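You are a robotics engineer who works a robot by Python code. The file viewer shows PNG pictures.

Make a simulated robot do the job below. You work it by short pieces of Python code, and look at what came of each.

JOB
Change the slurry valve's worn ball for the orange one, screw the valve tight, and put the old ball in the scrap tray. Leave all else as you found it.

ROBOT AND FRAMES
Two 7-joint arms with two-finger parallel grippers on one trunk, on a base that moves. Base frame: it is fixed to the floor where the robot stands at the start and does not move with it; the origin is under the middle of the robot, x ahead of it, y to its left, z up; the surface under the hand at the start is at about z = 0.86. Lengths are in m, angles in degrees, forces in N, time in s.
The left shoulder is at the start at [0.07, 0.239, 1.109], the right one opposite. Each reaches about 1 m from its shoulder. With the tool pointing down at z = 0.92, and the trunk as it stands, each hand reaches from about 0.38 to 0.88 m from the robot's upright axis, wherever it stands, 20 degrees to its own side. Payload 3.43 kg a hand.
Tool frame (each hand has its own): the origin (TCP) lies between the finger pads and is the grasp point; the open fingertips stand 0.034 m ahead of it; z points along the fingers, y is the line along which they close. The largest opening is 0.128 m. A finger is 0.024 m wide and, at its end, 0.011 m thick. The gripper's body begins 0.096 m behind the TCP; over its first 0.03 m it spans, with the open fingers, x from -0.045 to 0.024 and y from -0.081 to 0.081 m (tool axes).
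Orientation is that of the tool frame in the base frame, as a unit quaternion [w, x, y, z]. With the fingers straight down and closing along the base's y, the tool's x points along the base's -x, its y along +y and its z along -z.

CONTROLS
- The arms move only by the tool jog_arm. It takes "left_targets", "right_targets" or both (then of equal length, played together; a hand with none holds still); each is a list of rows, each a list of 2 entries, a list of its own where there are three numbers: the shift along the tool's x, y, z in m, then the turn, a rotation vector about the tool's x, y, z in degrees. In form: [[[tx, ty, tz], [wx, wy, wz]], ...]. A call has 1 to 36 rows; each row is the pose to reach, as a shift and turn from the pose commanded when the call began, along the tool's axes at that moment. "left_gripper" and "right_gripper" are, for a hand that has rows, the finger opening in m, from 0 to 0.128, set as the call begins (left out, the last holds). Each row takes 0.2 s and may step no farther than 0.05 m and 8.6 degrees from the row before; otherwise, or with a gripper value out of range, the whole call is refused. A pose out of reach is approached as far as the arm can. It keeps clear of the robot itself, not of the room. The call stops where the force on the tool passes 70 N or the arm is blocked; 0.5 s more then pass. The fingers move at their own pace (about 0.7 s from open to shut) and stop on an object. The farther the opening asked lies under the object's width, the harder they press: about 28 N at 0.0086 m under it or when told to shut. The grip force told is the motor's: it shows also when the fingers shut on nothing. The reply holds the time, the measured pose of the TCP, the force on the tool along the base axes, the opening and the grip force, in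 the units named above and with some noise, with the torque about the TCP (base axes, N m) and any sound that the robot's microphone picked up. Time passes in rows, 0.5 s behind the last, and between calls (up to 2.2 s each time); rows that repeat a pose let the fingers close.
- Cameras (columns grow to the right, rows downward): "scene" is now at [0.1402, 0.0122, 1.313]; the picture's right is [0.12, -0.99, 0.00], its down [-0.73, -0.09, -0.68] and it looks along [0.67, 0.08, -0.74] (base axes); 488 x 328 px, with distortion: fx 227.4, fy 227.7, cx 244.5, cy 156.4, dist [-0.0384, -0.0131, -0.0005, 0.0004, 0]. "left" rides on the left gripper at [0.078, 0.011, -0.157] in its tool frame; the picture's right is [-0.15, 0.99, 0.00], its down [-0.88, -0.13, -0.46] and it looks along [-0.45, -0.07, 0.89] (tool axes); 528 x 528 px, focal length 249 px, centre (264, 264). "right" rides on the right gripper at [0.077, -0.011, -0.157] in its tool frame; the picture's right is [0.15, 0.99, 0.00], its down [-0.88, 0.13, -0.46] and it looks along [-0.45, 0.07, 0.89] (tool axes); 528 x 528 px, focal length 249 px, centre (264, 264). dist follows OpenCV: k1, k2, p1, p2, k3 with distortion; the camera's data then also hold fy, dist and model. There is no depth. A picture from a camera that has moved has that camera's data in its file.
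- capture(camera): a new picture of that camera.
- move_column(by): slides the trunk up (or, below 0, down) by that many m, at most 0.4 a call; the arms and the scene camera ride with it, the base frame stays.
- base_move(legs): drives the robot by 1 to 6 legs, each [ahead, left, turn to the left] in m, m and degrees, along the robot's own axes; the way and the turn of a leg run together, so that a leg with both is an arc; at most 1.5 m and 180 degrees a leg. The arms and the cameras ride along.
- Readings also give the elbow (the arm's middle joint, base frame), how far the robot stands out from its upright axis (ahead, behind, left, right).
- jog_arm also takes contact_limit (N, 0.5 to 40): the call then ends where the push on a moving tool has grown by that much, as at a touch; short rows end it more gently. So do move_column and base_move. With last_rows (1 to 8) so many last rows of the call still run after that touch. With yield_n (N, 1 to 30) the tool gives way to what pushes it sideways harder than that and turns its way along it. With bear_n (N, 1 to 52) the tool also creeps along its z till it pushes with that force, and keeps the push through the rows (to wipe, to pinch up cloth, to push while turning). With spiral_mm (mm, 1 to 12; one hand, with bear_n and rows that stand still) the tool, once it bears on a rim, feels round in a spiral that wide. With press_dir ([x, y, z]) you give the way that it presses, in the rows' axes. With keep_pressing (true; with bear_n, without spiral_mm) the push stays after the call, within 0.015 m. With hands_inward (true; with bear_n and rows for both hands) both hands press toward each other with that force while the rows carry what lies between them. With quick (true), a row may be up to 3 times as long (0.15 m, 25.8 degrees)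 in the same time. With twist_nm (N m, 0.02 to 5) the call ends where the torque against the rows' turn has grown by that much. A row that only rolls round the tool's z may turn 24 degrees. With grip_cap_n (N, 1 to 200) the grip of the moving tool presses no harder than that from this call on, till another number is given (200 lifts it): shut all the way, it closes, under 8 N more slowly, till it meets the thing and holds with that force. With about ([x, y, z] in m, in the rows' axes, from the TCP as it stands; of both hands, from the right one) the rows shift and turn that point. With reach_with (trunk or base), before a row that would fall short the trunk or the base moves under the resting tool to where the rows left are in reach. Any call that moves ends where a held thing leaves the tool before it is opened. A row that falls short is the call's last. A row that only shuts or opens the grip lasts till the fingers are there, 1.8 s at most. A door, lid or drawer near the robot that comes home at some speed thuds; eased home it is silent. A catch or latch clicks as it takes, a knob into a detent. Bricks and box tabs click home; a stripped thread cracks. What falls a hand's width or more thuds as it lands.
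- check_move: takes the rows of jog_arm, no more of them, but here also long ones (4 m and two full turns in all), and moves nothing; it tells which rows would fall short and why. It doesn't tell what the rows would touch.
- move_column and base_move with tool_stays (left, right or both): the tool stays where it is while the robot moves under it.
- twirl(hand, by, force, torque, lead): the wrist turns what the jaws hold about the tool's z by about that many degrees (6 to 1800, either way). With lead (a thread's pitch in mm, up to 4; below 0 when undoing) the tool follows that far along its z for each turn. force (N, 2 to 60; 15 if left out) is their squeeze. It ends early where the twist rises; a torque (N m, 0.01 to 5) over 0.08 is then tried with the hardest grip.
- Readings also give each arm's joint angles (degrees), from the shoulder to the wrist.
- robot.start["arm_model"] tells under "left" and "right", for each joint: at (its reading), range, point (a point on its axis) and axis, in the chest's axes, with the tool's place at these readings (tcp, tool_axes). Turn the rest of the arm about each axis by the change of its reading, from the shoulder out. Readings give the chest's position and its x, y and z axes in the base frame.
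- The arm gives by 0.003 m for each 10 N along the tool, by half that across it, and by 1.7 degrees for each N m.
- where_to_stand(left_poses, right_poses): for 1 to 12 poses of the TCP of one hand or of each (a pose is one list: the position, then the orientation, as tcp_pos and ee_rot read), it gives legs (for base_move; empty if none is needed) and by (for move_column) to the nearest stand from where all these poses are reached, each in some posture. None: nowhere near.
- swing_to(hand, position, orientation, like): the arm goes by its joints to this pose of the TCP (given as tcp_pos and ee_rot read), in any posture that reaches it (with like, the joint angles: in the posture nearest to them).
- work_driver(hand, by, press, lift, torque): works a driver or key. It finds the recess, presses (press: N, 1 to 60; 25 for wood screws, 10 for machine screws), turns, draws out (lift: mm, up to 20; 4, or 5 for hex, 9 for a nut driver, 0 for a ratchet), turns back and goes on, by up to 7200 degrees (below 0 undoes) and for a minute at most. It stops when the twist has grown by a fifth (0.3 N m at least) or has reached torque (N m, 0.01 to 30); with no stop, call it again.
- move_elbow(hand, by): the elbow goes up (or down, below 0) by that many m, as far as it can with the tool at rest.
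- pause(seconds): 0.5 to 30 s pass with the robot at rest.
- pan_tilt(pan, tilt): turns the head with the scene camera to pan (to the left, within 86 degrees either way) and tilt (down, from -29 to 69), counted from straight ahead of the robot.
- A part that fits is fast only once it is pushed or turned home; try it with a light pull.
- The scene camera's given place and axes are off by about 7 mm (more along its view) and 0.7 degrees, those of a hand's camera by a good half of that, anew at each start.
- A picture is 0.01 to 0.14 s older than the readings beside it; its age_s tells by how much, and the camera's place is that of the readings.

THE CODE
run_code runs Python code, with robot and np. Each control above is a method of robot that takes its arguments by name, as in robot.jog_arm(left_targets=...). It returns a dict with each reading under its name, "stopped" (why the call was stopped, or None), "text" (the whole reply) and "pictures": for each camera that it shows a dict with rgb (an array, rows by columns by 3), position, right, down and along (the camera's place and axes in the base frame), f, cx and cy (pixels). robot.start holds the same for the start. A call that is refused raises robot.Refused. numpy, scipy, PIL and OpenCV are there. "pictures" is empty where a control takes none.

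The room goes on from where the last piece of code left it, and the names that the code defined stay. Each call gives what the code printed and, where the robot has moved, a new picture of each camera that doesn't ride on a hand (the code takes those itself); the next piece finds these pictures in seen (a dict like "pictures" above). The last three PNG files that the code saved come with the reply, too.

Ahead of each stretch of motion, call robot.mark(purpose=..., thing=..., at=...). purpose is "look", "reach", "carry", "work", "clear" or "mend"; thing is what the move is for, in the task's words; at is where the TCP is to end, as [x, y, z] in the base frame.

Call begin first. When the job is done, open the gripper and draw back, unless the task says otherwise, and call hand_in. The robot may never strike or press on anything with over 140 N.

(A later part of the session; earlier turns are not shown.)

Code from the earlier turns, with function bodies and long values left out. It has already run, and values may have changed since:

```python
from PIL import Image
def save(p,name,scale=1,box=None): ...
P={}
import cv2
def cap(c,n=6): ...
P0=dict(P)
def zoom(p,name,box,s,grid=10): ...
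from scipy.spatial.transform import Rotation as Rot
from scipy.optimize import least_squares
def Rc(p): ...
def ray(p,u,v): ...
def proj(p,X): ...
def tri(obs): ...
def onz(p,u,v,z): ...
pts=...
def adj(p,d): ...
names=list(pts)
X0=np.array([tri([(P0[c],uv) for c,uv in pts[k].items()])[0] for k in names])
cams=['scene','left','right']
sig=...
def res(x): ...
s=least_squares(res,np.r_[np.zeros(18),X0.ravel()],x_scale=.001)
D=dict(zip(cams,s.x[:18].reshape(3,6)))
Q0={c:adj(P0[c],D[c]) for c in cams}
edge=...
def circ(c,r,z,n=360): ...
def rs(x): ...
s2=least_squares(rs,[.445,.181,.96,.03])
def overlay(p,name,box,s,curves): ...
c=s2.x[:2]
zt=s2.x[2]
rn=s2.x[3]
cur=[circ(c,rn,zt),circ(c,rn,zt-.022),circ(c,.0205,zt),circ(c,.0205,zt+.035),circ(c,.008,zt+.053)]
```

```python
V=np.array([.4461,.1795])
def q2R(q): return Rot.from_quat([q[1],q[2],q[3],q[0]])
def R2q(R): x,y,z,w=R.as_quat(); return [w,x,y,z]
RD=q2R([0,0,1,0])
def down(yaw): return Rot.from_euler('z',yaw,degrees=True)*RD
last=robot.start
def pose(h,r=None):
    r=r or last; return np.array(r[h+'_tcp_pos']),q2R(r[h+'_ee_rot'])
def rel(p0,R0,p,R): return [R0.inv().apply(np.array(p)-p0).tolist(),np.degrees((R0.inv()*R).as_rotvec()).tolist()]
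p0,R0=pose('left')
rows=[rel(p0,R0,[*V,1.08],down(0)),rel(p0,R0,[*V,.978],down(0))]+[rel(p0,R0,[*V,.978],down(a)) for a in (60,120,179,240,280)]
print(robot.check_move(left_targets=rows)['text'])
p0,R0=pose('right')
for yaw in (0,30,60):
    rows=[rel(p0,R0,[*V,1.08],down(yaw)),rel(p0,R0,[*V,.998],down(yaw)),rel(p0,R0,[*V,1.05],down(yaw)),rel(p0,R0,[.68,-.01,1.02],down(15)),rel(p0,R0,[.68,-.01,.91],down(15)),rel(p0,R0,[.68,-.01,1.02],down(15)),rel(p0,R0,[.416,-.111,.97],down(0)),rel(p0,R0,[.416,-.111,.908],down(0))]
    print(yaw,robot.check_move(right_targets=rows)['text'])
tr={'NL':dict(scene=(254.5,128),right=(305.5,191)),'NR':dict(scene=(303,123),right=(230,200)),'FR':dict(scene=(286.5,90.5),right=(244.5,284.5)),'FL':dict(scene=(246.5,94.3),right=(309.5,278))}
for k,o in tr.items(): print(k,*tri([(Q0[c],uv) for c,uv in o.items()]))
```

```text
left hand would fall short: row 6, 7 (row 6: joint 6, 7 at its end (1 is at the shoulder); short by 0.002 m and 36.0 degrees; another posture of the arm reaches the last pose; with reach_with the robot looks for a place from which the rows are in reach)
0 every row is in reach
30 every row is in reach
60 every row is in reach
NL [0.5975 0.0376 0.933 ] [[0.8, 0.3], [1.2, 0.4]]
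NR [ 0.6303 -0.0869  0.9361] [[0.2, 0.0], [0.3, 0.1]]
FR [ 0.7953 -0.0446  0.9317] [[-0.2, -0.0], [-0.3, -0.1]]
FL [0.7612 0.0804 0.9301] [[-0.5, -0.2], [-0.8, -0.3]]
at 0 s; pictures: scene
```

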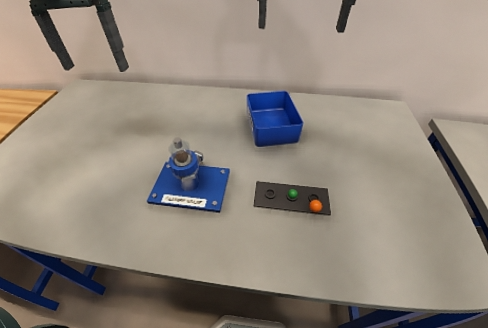

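```python
from scipy.spatial.transform import Slerp
CMD={h:(pose(h)[0],down(0)) for h in ('left','right')}
def show(r,h=None):
    print('stopped:',r['stopped'])
    for l in r['text'].split('\n'):
        if h and l.startswith({'left':'right_','right':'left_'}[h]): continue
        if l.startswith(('chest axes','head pan','stands out')): continue
        print(l)
def path(p0,R0,wps,step=.04,astep=7.5,blend=.03,minrows=2):
    """smooth path through waypoints [(p,R)], rounded corners, eased ends"""
    Ps=[np.array(p0,float)]+[np.array(w[0],float) for w in wps]; Rs=[R0]+[w[1] for w in wps]
    L=[max(np.linalg.norm(Ps[i+1]-Ps[i]),np.degrees((Rs[i].inv()*Rs[i+1]).magnitude())/astep*step,1e-5) for i in range(len(wps))]
    S=np.r_[0,np.cumsum(L)]; sl=Slerp(S,Rot.concatenate(Rs)); Ps=np.array(Ps)
    lin=lambda s:np.array([np.interp(s,S,Ps[:,k]) for k in range(3)])
    def pos(s):
        for i in range(1,len(S)-1):
            b=min(blend,L[i-1]/2,L[i]/2)
            if abs(s-S[i])<b:
                t=(s-S[i]+b)/(2*b); return (1-t)**2*lin(S[i]-b)+2*t*(1-t)*Ps[i]+t*t*lin(S[i]+b)
        return lin(s)
    n=minrows
    while True:
        w=np.minimum(1,np.minimum(np.arange(1,n+1),np.arange(n,0,-1))/2.5)
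        if S[-1]*w.max()/w.sum()<=step: break
        n+=1
    ss=np.minimum(np.cumsum(w)/w.sum()*S[-1],S[-1])
    return [(pos(s),sl(s)) for s in ss]
def go(h,wps,grip=None,step=.04,astep=7.5,blend=.03,hold=0,quiet=False,**kw):
    global last
    p0,R0=CMD[h]; pl=path(p0,R0,wps,step,astep,blend); pl+= [pl[-1]]*hold
    a={h+'_targets':[rel(p0,R0,*x) for x in pl]}
    if grip is not None: a[h+'_gripper']=grip
    last=robot.jog_arm(**a,**kw)
    CMD[h]=pl[-1] if not last['stopped'] else pose(h)
    if not quiet: show(last,h)
    return last
robot.mark(purpose='reach',thing="slurry valve's nut",at=[*V,.978])
go('left',[([*V,1.075],down(0))],grip=.09)
L1=cap('left'); S1=cap('scene')
cur=[circ(V,rn,zt),circ(V,rn,zt-.022),circ(V,.0205,zt+.035),circ(V,.0075,zt+.055)]
save(L1,'l0.png',2)
uv=proj(L1,[*V,.95])[0].astype(int)
overlay(adj(L1,D['left']),'l.png',(uv[0]-90,uv[1]-90,uv[0]+90,uv[1]+70),7,cur)
```

```text
stopped: None
time_s: 3.2
left_tcp_pos: [0.4465, 0.1783, 1.0769]
left_ee_rot: [0.0, 0.0, 1.0, -0.001]
left_force: [-0.4, -0.1, 1.0]
left_ft_torque: [0.0, -0.01, 0.0]
left_width: 0.0901
left_grip_force: 0.0
left_joint angles: [121.7, 42.3, -93.7, 123.1, -60.8, 92.1, -99.4]
left_elbow: [0.3591, 0.507, 1.2875]
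left joints allow a turn about the tool's z of: [80.0, -300.0]
trunk travel left (down, up): [-0.59, 0.35]
robot x, y, heading: [-0.0005, 0.0025, 0.1]
chest position: [0.0049, 0.0007, 1.1085]
at 3 s; pictures: scene, l0.png, l.png
```

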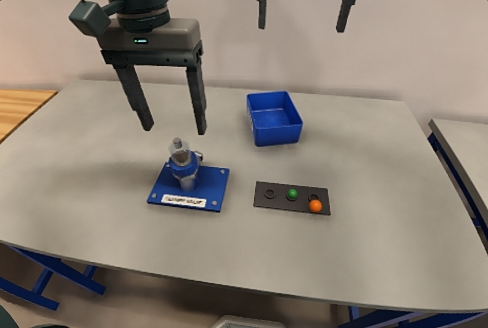

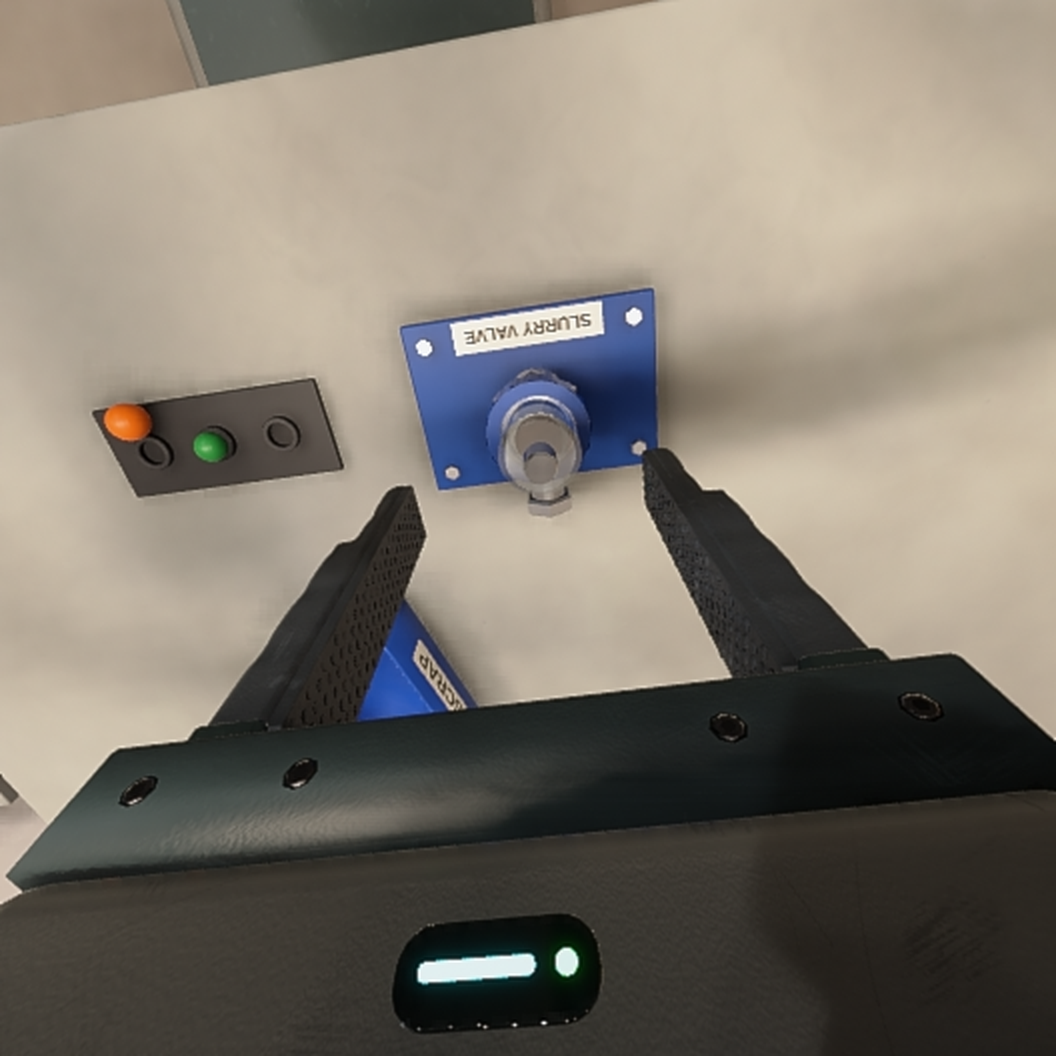

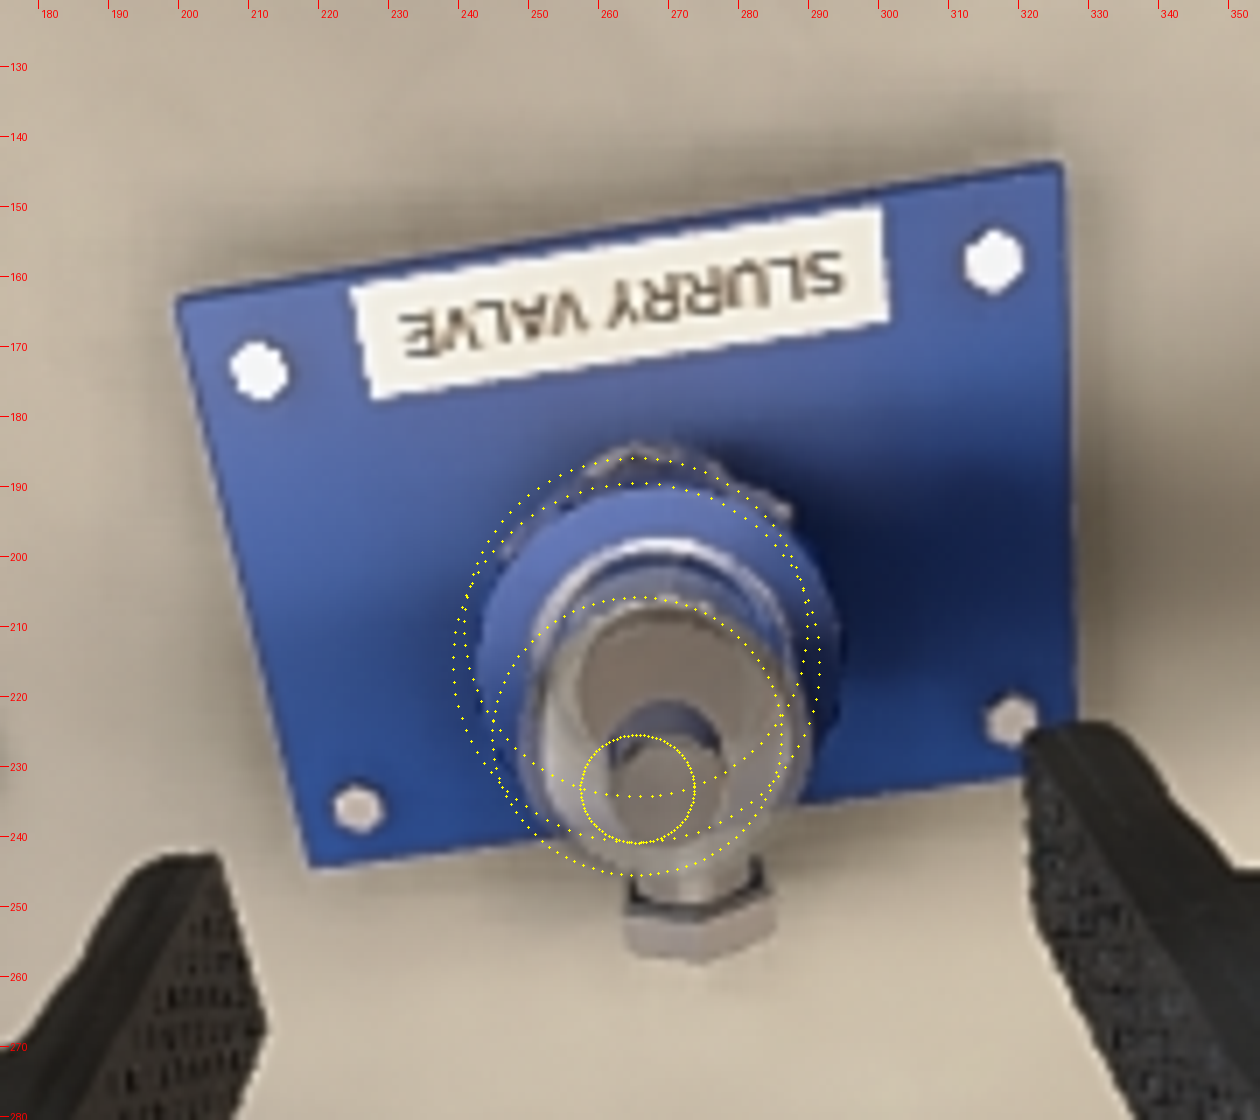

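```python
def tips(h,r,w=None,a=.012):
    p,R=pose(h,r); w=w or r[h+'_width']
    return p+R.apply([[a,-w/2,.034],[-a,-w/2,.034],[a,w/2,.034],[-a,w/2,.034]])
r1=robot.capture(camera='left'); print(r1['text'])
print(L1['position'],L1['along'])
print(proj(L1,tips('left',last)), proj(adj(L1,D['left']),tips('left',last)))
print(proj(P0['left'],tips('left',robot.start)),proj(P0['right'],tips('right',robot.start)))
print(proj(S1,tips('left',last)))
zoom(L1,'l.png',(35,175,185,260),8)
a=Image.new('RGB',(1400,1000))
zoom(P0['left'],'t1.png',(165,210,365,280),7);zoom(P0['right'],'t2.png',(165,205,365,275),7)
a.paste(Image.open('t1.png'),(0,0));a.paste(Image.open('t2.png'),(0,500));
import os; os.remove('t1.png');os.remove('t2.png');a.save('t.png')
zoom(S1,'s.png',(130,100,230,170),11)
```

```text
taken
[0.3708 0.1897 1.2324] [ 0.449  -0.0674 -0.8909]
[[206.581  236.1787]
 [213.6383 262.4368]
 [318.4628 220.2311]
 [319.8706 248.0769]] [[207.8226 239.1944]
 [214.8537 264.9026]
 [317.9635 223.0716]
 [319.5296 250.3768]]
[[185.5602 239.4497]
 [193.5915 265.3519]
 [344.0337 217.1763]
 [344.0492 245.306 ]] [[185.8092 217.302 ]
 [185.6062 245.1416]
 [343.0402 239.9118]
 [334.9599 265.5094]]
[[197.1277 132.5171]
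 [200.5107 124.0255]
 [149.6209 128.7235]
 [154.6744 120.5609]]
at 3 s; pictures: l.png, t.png, s.png
```

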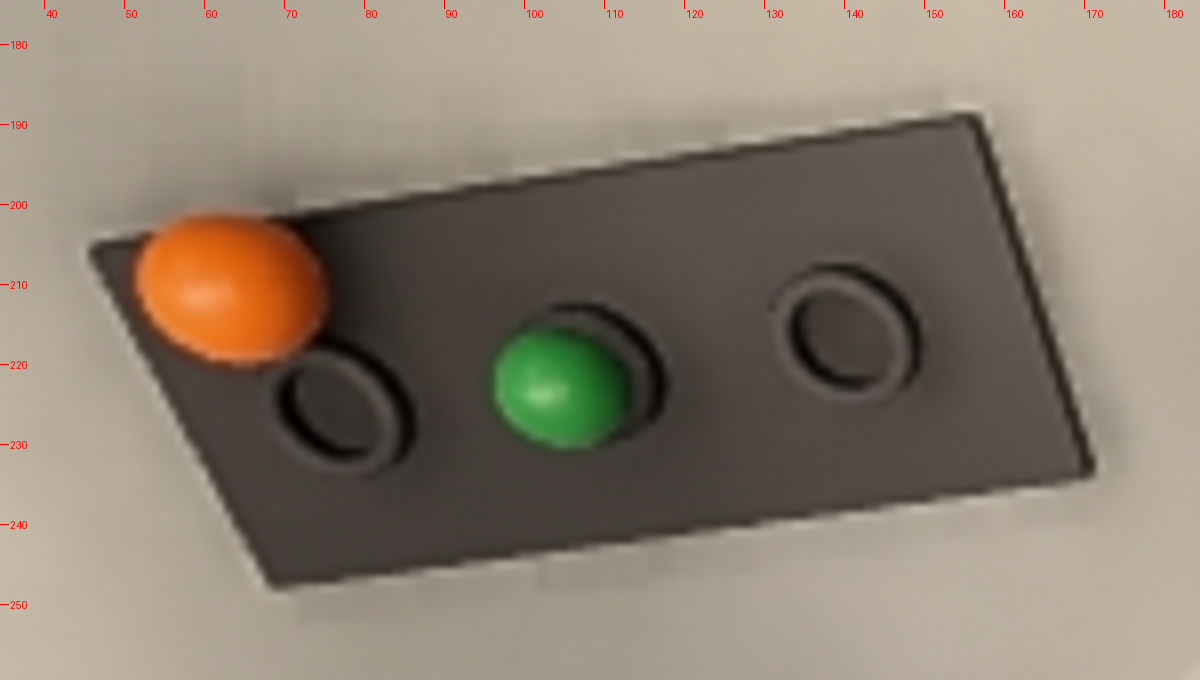

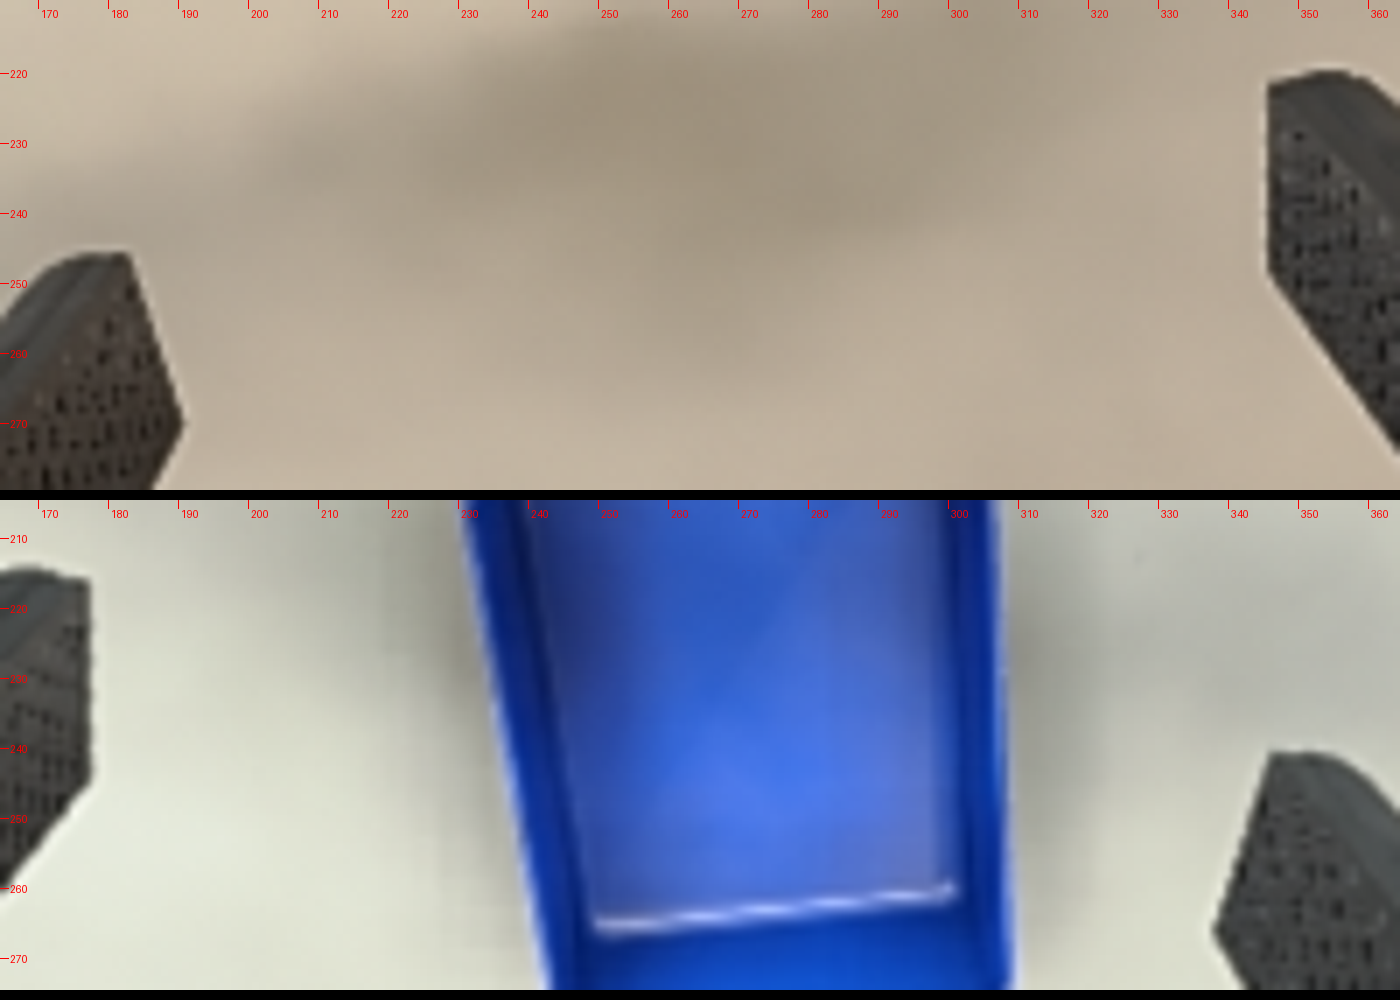

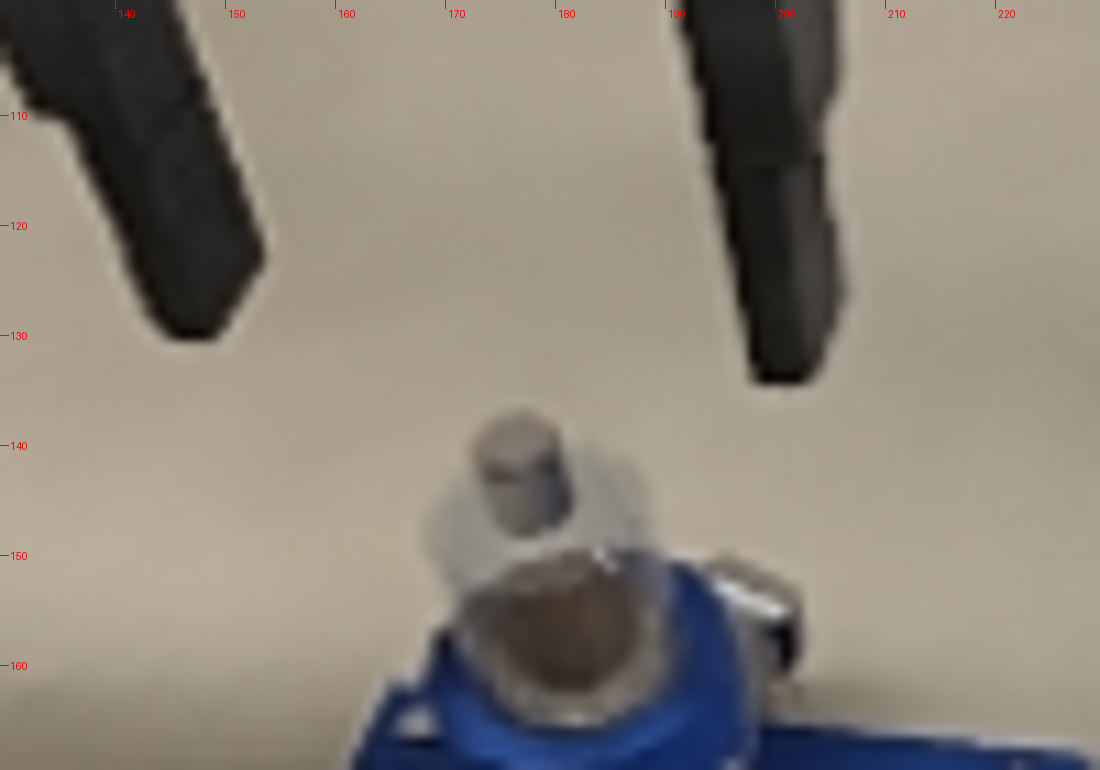

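```python
views={'scene':('scene',P0['scene']),'left':('left',P0['left']),'right':('right',P0['right']),'L1':('left',L1),'S1':('scene',S1)}
def addobs(v,d):
    for k,uv in d.items(): pts.setdefault(k,{})[v]=uv
addobs('L1',dict(cNL=(326.3,143.6),cNR=(199.3,163),cFR=(218.7,244.7),bNL=(316.5,157.8),bNR=(211.5,173.4),bFR=(225.6,236.1),bFL=(319,223.5),noz=(269.8,233.7),ball=(269.3,219.3),orange=(63.5,210.5),green=(104.8,222.9),mNL=(155.7,188.7),mNR=(45.3,205.2),mFR=(68.2,248.3),mFL=(170,234.2)))
addobs('S1',dict(noz=(176.7,140),ball=(181.3,156)))
edge['L1']=[(242.3,216),(268,190),(295,215),(249,198),(287.5,197.5),(246,229),(292,228)]
tipobs=[('left','left',robot.start,[(183,245.6),(191,270.2),(345.4,221.5),(345.4,248)]),
('right','right',robot.start,[(177.5,215.8),(177.6,244.3),(346,240.5),(337.6,266)]),
('L1','left',last,[(205.5,242.6),(212.7,267.5),(320.5,225),(322,250.3)]),
('S1','left',last,[(197.7,134.4),None,(149,130.3),(153.8,122.8)])]
def bundle():
    global D,XX,NUT,QV
    names=list(pts); vn=list(views)
    X0=np.array([tri([(views[v][1],uv) for v,uv in pts[k].items()])[0] for k in names])
    def unpack(x):
        D=dict(zip(cams,x[:18].reshape(3,6))); f=x[18:21]; nut=x[21:25]; E=dict(zip(vn,x[25:25+6*len(vn)].reshape(-1,6))); X=dict(zip(names,x[25+6*len(vn):].reshape(-1,3)))
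        Q={v:adj(views[v][1],D[views[v][0]]+E[v]) for v in vn}
        return D,f,nut,E,X,Q
    def res(x):
        D,f,nut,E,X,Q=unpack(x); r=[]
        for c in cams: r+=list(D[c]/sig[c])
        for v in vn: r+=list(E[v]/([.0005]*3+[np.radians(.1)]*3))
        r+=list(f/[.001,.001,.001])
        for k in names:
            for v,uv in pts[k].items(): r+=list((proj(Q[v],X[k])[0]-uv)/.5)
        for grp in ['c','b','m']:
            zs=np.array([X[grp+s][2] for s in ['NL','NR','FR','FL']]); r+=list((zs-zs.mean())/.0003)
        for v,h,rd,uvs in tipobs:
            p,R=pose(h,rd); w=rd[h+'_width']/2+f[1]; a=.012+f[0]; z=.034+f[2]
            T=p+R.apply([[a,-w,z],[-a,-w,z],[a,w,z],[-a,w,z]])
            for t,uv in zip(T,uvs):
                if uv: r+=list((proj(Q[v],t)[0]-uv)/.6)
        r+=[(np.linalg.norm(onz(Q[v],*uv,nut[2])[:2]-nut[:2])-nut[3])/.0006 for v in edge for uv in edge[v]]
        return np.array(r)
    s=least_squares(res,np.r_[np.zeros(21),.446,.18,.962,.029,np.zeros(6*len(vn)),X0.ravel()],x_scale=.001)
    D,f,NUT,E,XX,QV=unpack(s.x); print('cost',s.cost,len(s.fun),'finger',f,'nut',NUT)
    C=np.linalg.inv(s.jac.T@s.jac); print('sd nut',np.sqrt(np.diag(C))[21:25])
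    for c in cams: print(c,D[c][:3],np.degrees(D[c][3:]))
    for k in names: print(k,XX[k])
bundle()
```

```text
cost 34.32170471167712 241 finger [-0.0007  0.0008 -0.0008] nut [0.4474 0.1826 0.9585 0.0292]
sd nut [0.0007 0.0003 0.0014 0.0001]
scene [-0.0029 -0.0024  0.004 ] [0.1934 0.1512 0.3407]
left [ 0.0008 -0.0036  0.0022] [-0.0321 -0.2033  0.3586]
right [ 0.0012 -0.0001  0.0098] [ 0.0743  0.1742 -0.0084]
cNL [0.3888 0.2679 0.8713]
cNR [0.3864 0.0993 0.8713]
cFR [0.5053 0.0976 0.8713]
cFL [0.5076 0.2658 0.8714]
bNL [0.4026 0.2538 0.8766]
bNR [0.4007 0.1134 0.8765]
bFR [0.4909 0.1121 0.8764]
bFL [0.4928 0.2521 0.8764]
noz [0.4471 0.183  1.0136]
ball [0.4471 0.1829 0.9682]
orange [ 0.4164 -0.1064  0.8792]
green [ 0.443  -0.0574  0.8782]
mNL [0.4095 0.0273 0.865 ]
mNR [ 0.4075 -0.1415  0.8649]
mFR [ 0.4767 -0.1428  0.865 ]
mFL [0.4789 0.0258 0.865 ]
at 3 s; pictures: none, as the robot has not moved
```

```python
V=NUT[:2].copy(); zt=NUT[2]
CMD['left']=(pose('left')[0],down(0))
robot.mark(purpose='reach',thing="slurry valve's nut",at=[*V,.974])
go('left',[([*V,.974],down(-45))],grip=.075,step=.025)
r2=last
L2=cap('left'); S2=cap('scene'); R2=cap('right')
cur=[circ(V,rn,zt),circ(V,rn,zt-.022),circ(V,.0205,zt+.035),circ(V,.0075,zt+.055)]
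uv=proj(L2,[*V,.95])[0].astype(int)
overlay(adj(L2,D['left']),'l.png',(uv[0]-90,uv[1]-70,uv[0]+90,uv[1]+90),7,cur)
overlay(adj(R2,D['right']),'r.png',(365,25,525,160),8,cur)
zoom(S2,'s.png',(130,110,240,220),9)
```

```text
stopped: None
time_s: 5.4
left_tcp_pos: [0.4469, 0.1814, 0.9732]
left_ee_rot: [0.0, 0.383, 0.924, -0.002]
left_force: [0.3, 0.2, -0.6]
left_ft_torque: [-0.01, 0.0, 0.03]
left_width: 0.075
left_grip_force: 0.0
left_joint angles: [108.4, 44.2, -93.7, 130.2, -74.1, 88.4, -139.7]
left_elbow: [0.3837, 0.5134, 1.2094]
left joints allow a turn about the tool's z of: [30.0, -330.0]
trunk travel left (down, up): [-0.59, 0.35]
robot x, y, heading: [-0.0005, 0.0025, 0.1]
chest position: [0.005, 0.0008, 1.1081]
at 5 s; pictures: scene, l.png, r.png, s.png
```

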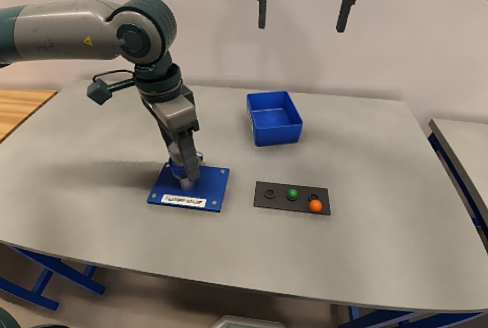

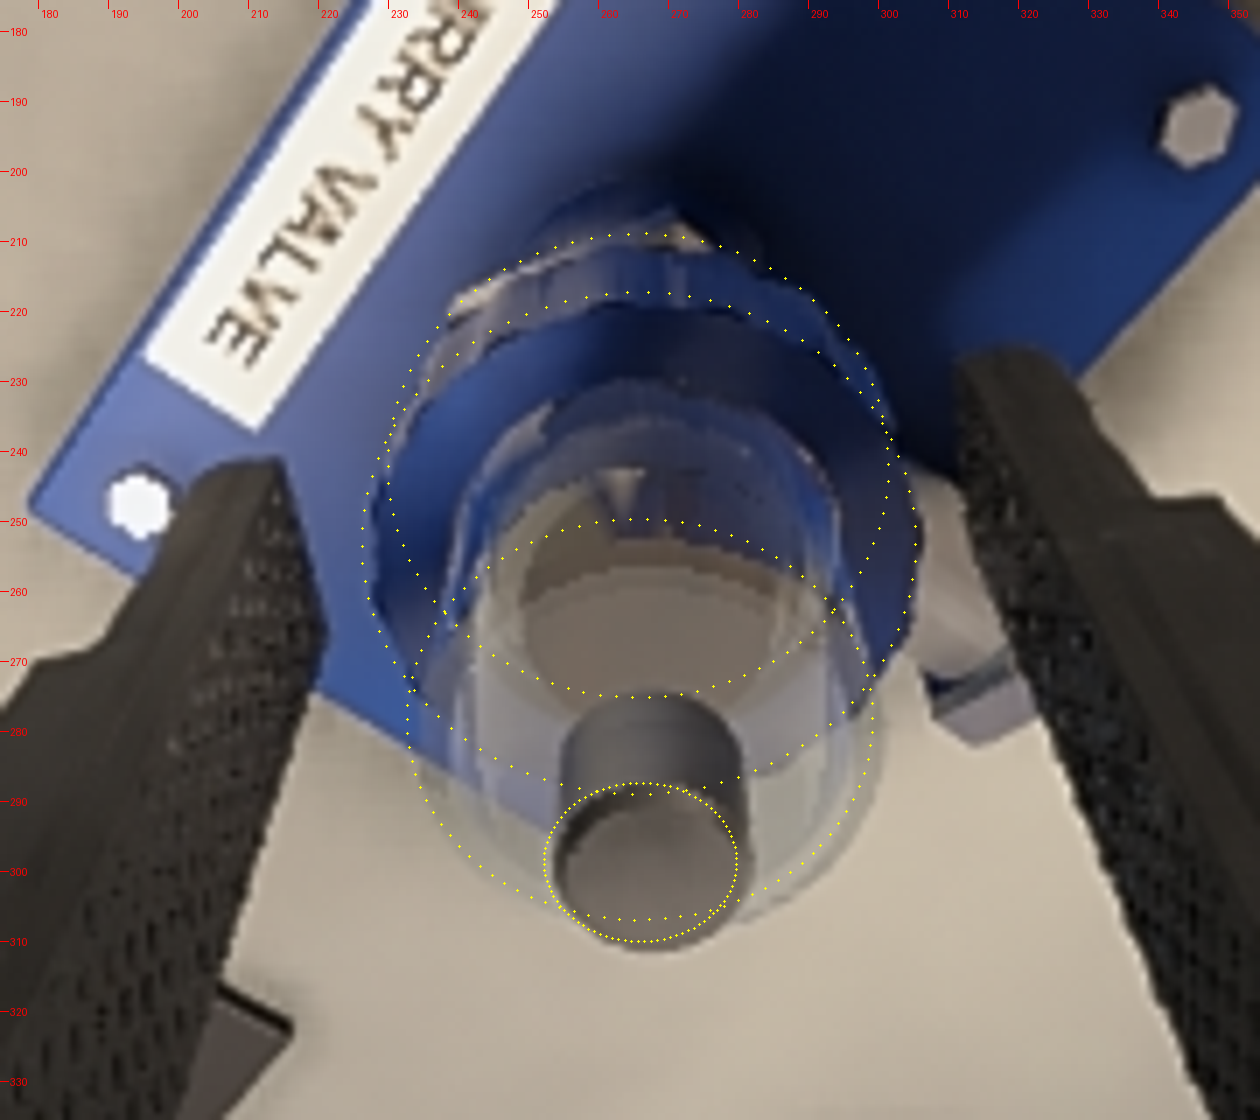

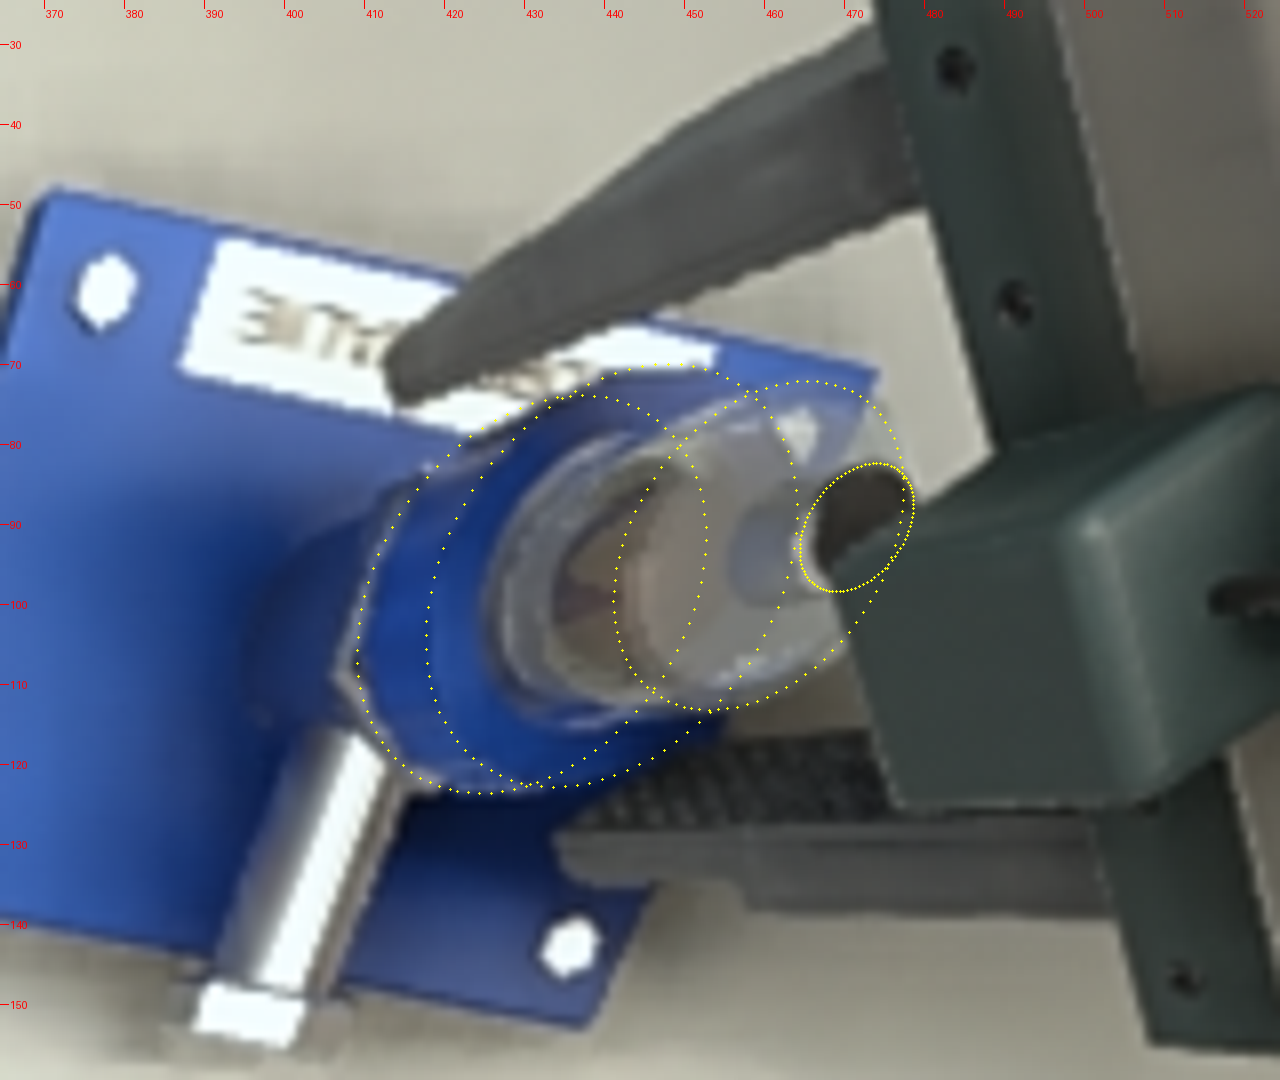

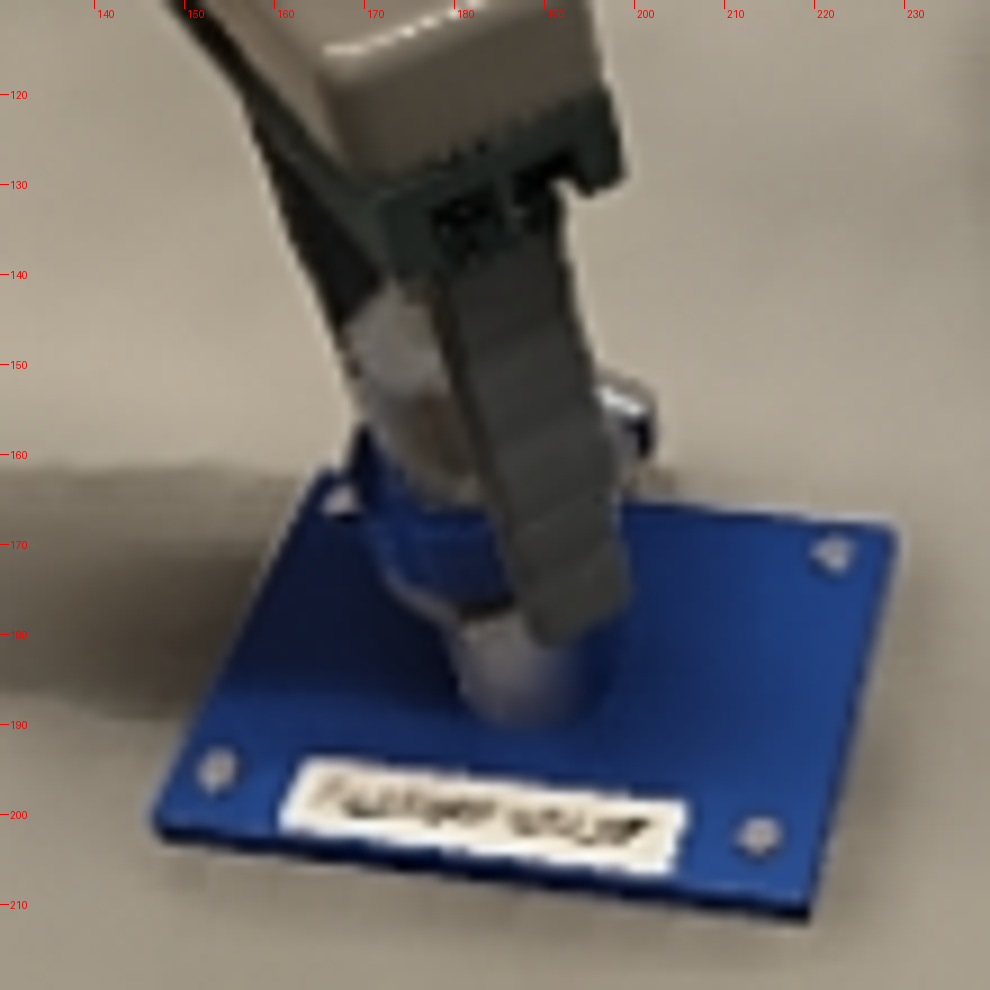

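```python
views.update(L2=('left',L2),R2=('right',R2))
addobs('L2',dict(cNR=(178.3,248.3),bNR=(194.3,247.6),bFL=(345.8,193.6),noz=(267.7,300),ball=(267.5,260.5)))
addobs('R2',dict(bNR=(377.6,60.8),bFL=(435.7,142.8),cNL=(474.3,71),cFL=(437.7,153.2),cNR=(371,47.7)))
edge['L2']=[(227,253),(266,219.3),(306.3,253),(245,224.3),(233.5,235),(290,227.5),(302,240),(303.5,267),(297,277),(231,271)]
tipobs+= [('L2','left',r2,[(214.3,241),(221.3,266),(310.5,226.5),None]),('R2','left',r2,[None,(414.5,75.5),None,(433.3,128.8)])]
bundle()
```

```text
cost 46.84666035246655 293 finger [-0.0007  0.0006 -0.001 ] nut [0.4484 0.1824 0.9579 0.0292]
sd nut [0.0003 0.0002 0.0011 0.0001]
scene [-0.0032 -0.0021  0.0055] [0.2835 0.1797 0.2989]
left [ 0.0007 -0.0044  0.0029] [-0.2593 -0.1909  0.3508]
right [ 0.0013 -0.0006  0.0103] [-0.1122  0.1713 -0.0468]
cNL [0.3902 0.2677 0.8707]
cNR [0.3878 0.0992 0.8707]
cFR [0.5066 0.0974 0.8707]
cFL [0.5089 0.2657 0.8708]
bNL [0.4039 0.2536 0.876 ]
bNR [0.4021 0.1132 0.8758]
bFR [0.4922 0.112  0.8758]
bFL [0.4942 0.2519 0.8758]
noz [0.448 0.183 1.013]
ball [0.448  0.1832 0.9672]
orange [ 0.4177 -0.1064  0.8788]
green [ 0.4443 -0.0574  0.8777]
mNL [0.4109 0.0272 0.8645]
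mNR [ 0.4089 -0.1414  0.8645]
mFR [ 0.478  -0.1428  0.8646]
mFL [0.4802 0.0257 0.8646]
at 5 s; pictures: none, as the robot has not moved
```

```python
V=np.array([.4483,.1826]); zt=NUT[2]
CMD['left']=(pose('left')[0],down(-45))
robot.mark(purpose='reach',thing="slurry valve's nut",at=[*V,.9735])
go('left',[([*V,.9735],down(-45))],grip=0.0,hold=3)
```

```text
stopped: None
time_s: 6.8
left_tcp_pos: [0.4474, 0.1835, 0.9732]
left_ee_rot: [-0.001, 0.384, 0.924, 0.001]
left_force: [-0.2, 1.7, 2.5]
left_mean force: [-0.26, 1.2, 1.43]
left_ft_torque: [0.05, -0.03, -0.02]
left_width: 0.0566
left_grip_force: 28.0
left_joint angles: [108.4, 44.2, -93.7, 130.1, -74.3, 88.6, -139.9]
left_elbow: [0.3838, 0.5158, 1.2089]
left joints allow a turn about the tool's z of: [30.0, -330.0]
trunk travel left (down, up): [-0.59, 0.35]
robot x, y, heading: [-0.0005, 0.0025, 0.1]
chest position: [0.0047, 0.0009, 1.1081]
at 7 s; pictures: scene
```

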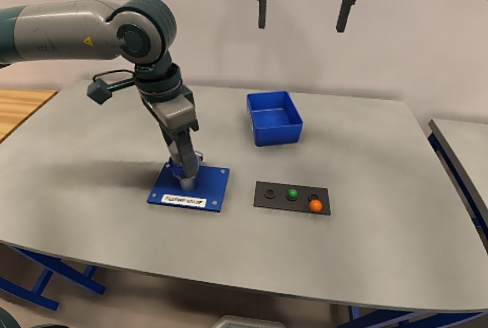

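```python
L2b=cap('left',3); r2b=last
robot.mark(purpose='work',thing="slurry valve's nut",at=[*V,.976])
last=robot.twirl(hand='left',by=-300,force=28,torque=2.0,lead=-3)
show(last,'left'); r3=last
L3=cap('left'); S3=cap('scene'); R3=cap('right')
cur=[circ(V,rn,zt),circ(V,.0075,zt+.055)]
uv=proj(L3,[*V,.95])[0].astype(int)
overlay(adj(L3,D['left']),'l.png',(uv[0]-90,uv[1]-70,uv[0]+90,uv[1]+90),7,cur)
overlay(adj(R3,D['right']),'r.png',(365,25,525,160),8,cur)
overlay(adj(S3,D['scene']),'s.png',(130,110,240,220),9,cur)
```

```text
stopped: None
time_s: 14.1
left_tcp_pos: [0.448, 0.1831, 0.9771]
left_ee_rot: [0.001, 0.793, 0.609, -0.002]
left_force: [0.0, -0.4, 0.2]
left_mean force: [-0.35, 0.14, -1.36]
left_ft_torque: [0.04, 0.0, -0.01]
left_width: 0.0719
left_grip_force: 0.1
left_joint angles: [122.9, 42.0, -111.3, 129.8, -70.2, 76.4, 156.0]
left_elbow: [0.3619, 0.5022, 1.2827]
trunk travel left (down, up): [-0.589, 0.351]
robot x, y, heading: [-0.0005, 0.0025, 0.1]
chest position: [0.005, 0.0007, 1.1081]
fingers rolled: -300.0
strokes: 2
at 14 s; pictures: scene, l.png, r.png, s.png
```

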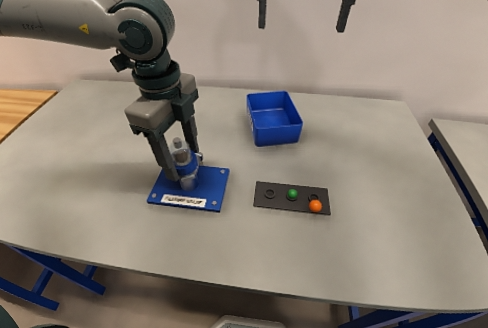

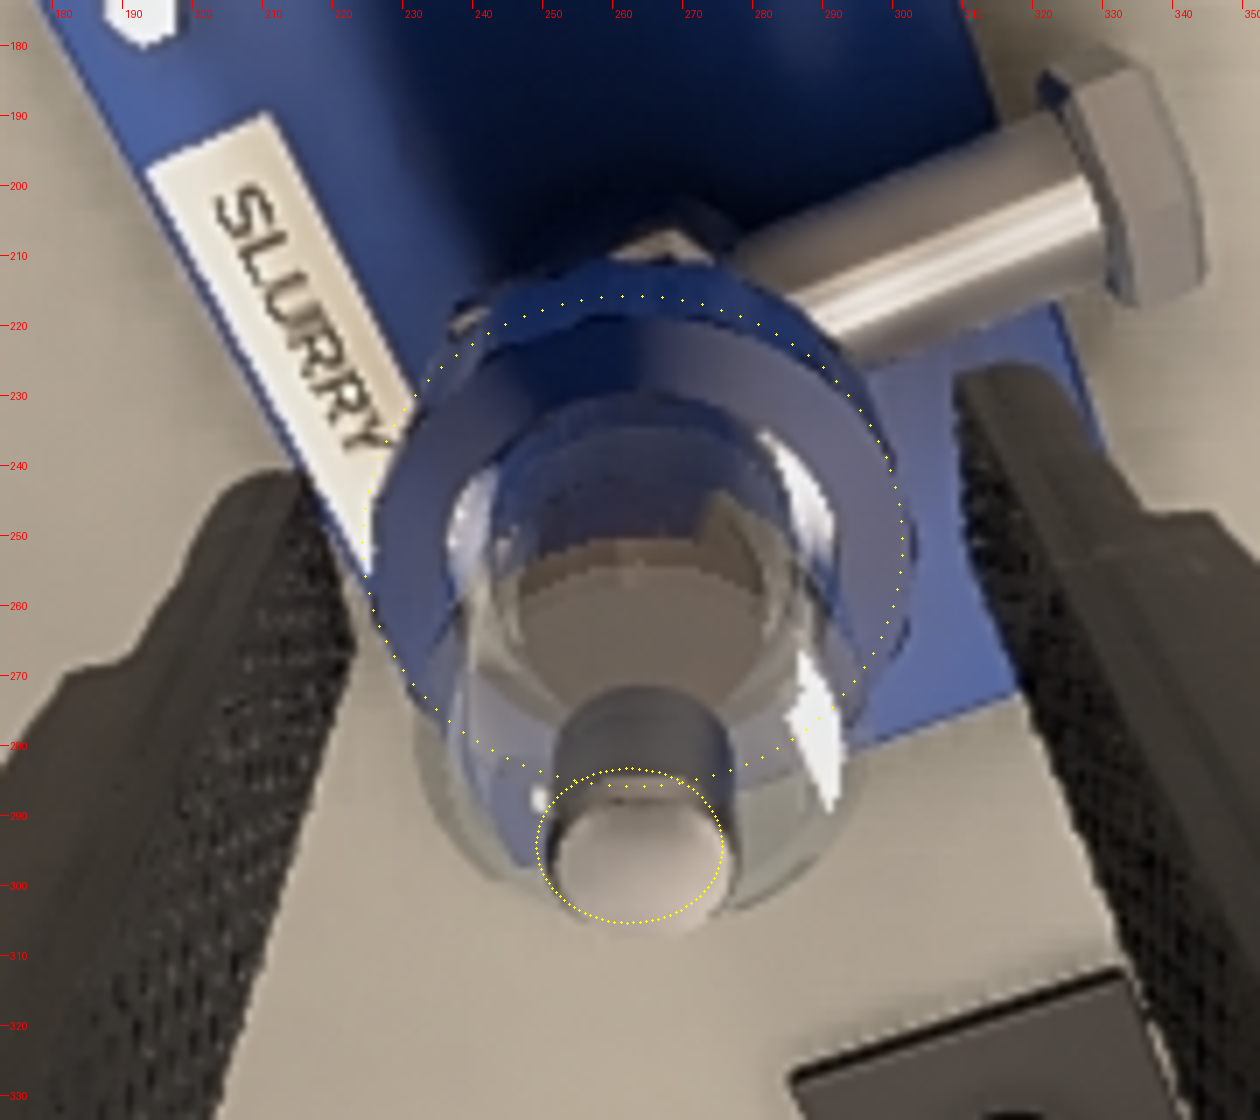

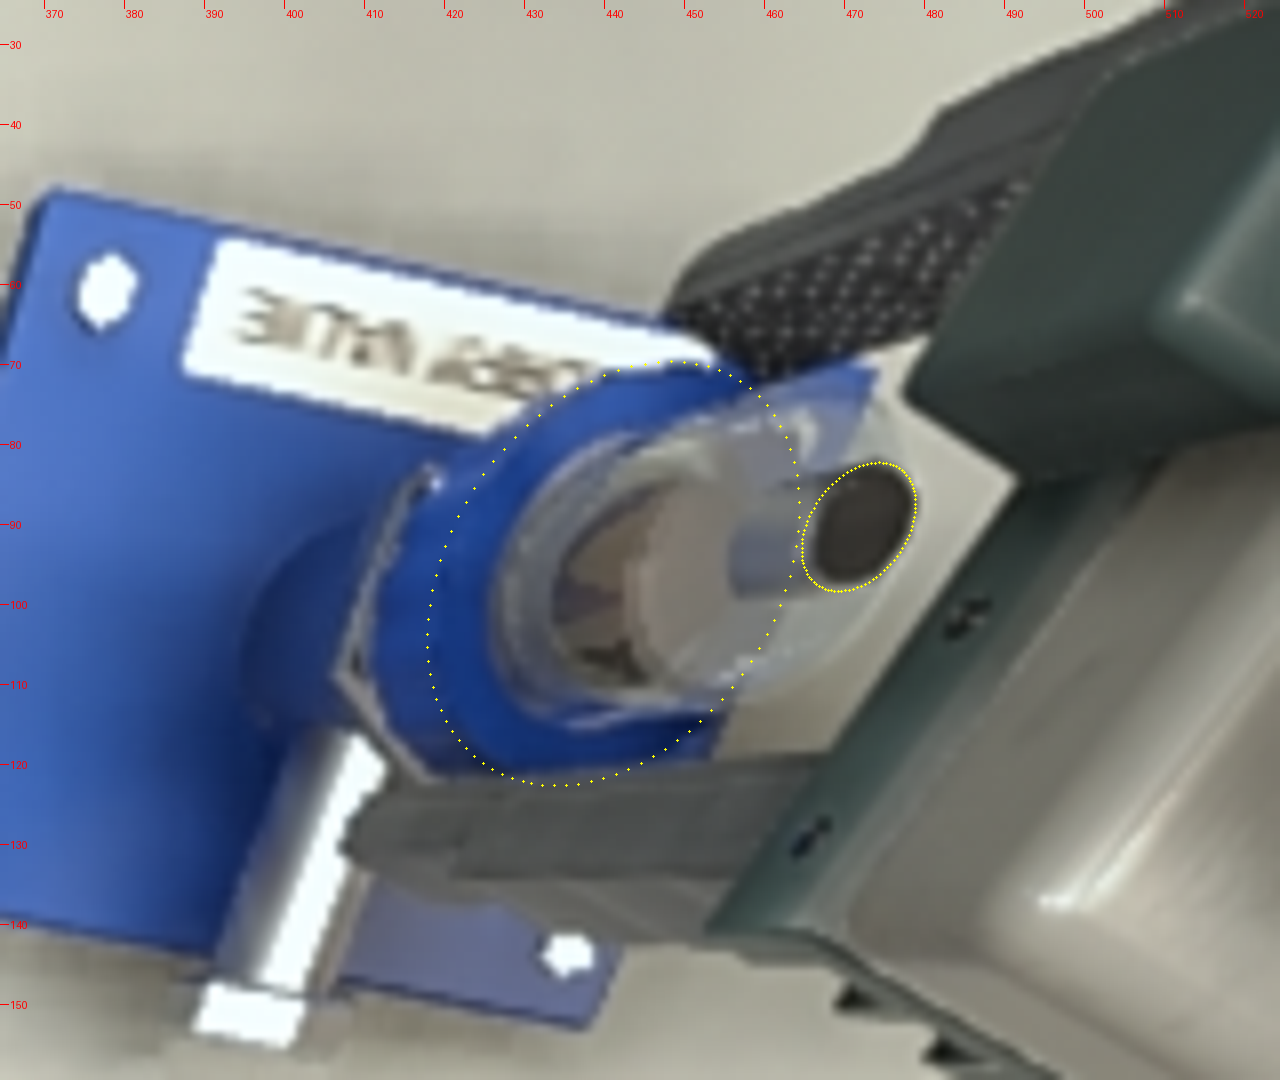

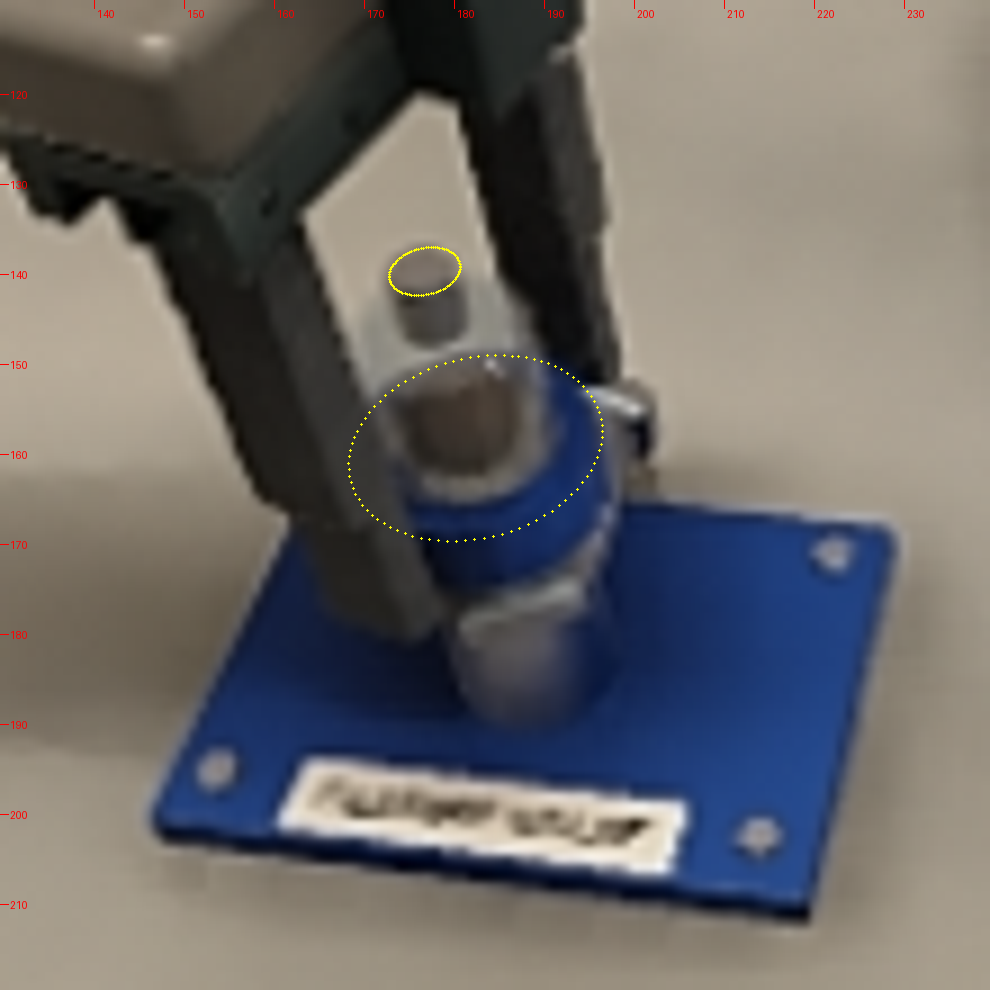

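```python
robot.mark(purpose='work',thing="slurry valve's nut",at=[*V,.984])
last=robot.twirl(hand='left',by=-1000,force=20,torque=2.0,lead=-3)
show(last,'left'); r4=last
def look(tag,cur=None):
    L=cap('left',4); S=cap('scene',4); R=cap('right',4)
    cur=cur or [circ(V,rn,zt),circ(V,.0075,zt+.055)]
    overlay(adj(L,D['left']),'l.png',(175,175,355,335),7,cur)
    uv=proj(adj(R,D['right']),[*V,.96])[0].astype(int)
    overlay(adj(R,D['right']),'r.png',(uv[0]-80,uv[1]-70,uv[0]+80,uv[1]+65),8,cur)
    overlay(adj(S,D['scene']),'s.png',(130,100,240,210),9,cur)
    PIC[tag]=(L,S,R,last); return L,S,R
PIC={}
look(4);
```

```text
stopped: it has come off its thread and is still held
time_s: 53.8
left_tcp_pos: [0.4484, 0.1818, 0.9881]
left_ee_rot: [0.001, 0.745, 0.667, 0.004]
left_force: [-0.6, 0.4, -0.7]
left_ft_torque: [-0.01, 0.02, 0.04]
left_width: 0.0572
left_grip_force: 17.5
left_joint angles: [99.7, 43.6, -80.2, 129.7, -74.6, 98.0, 171.4]
left_elbow: [0.398, 0.5113, 1.1716]
trunk travel left (down, up): [-0.59, 0.35]
robot x, y, heading: [-0.0005, 0.0025, 0.1]
chest position: [0.0051, 0.0008, 1.1088]
fingers rolled: -910.0
strokes: 6
stopped: it has come off its thread and is still held
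at 54 s; pictures: scene, l.png, r.png, s.png
```

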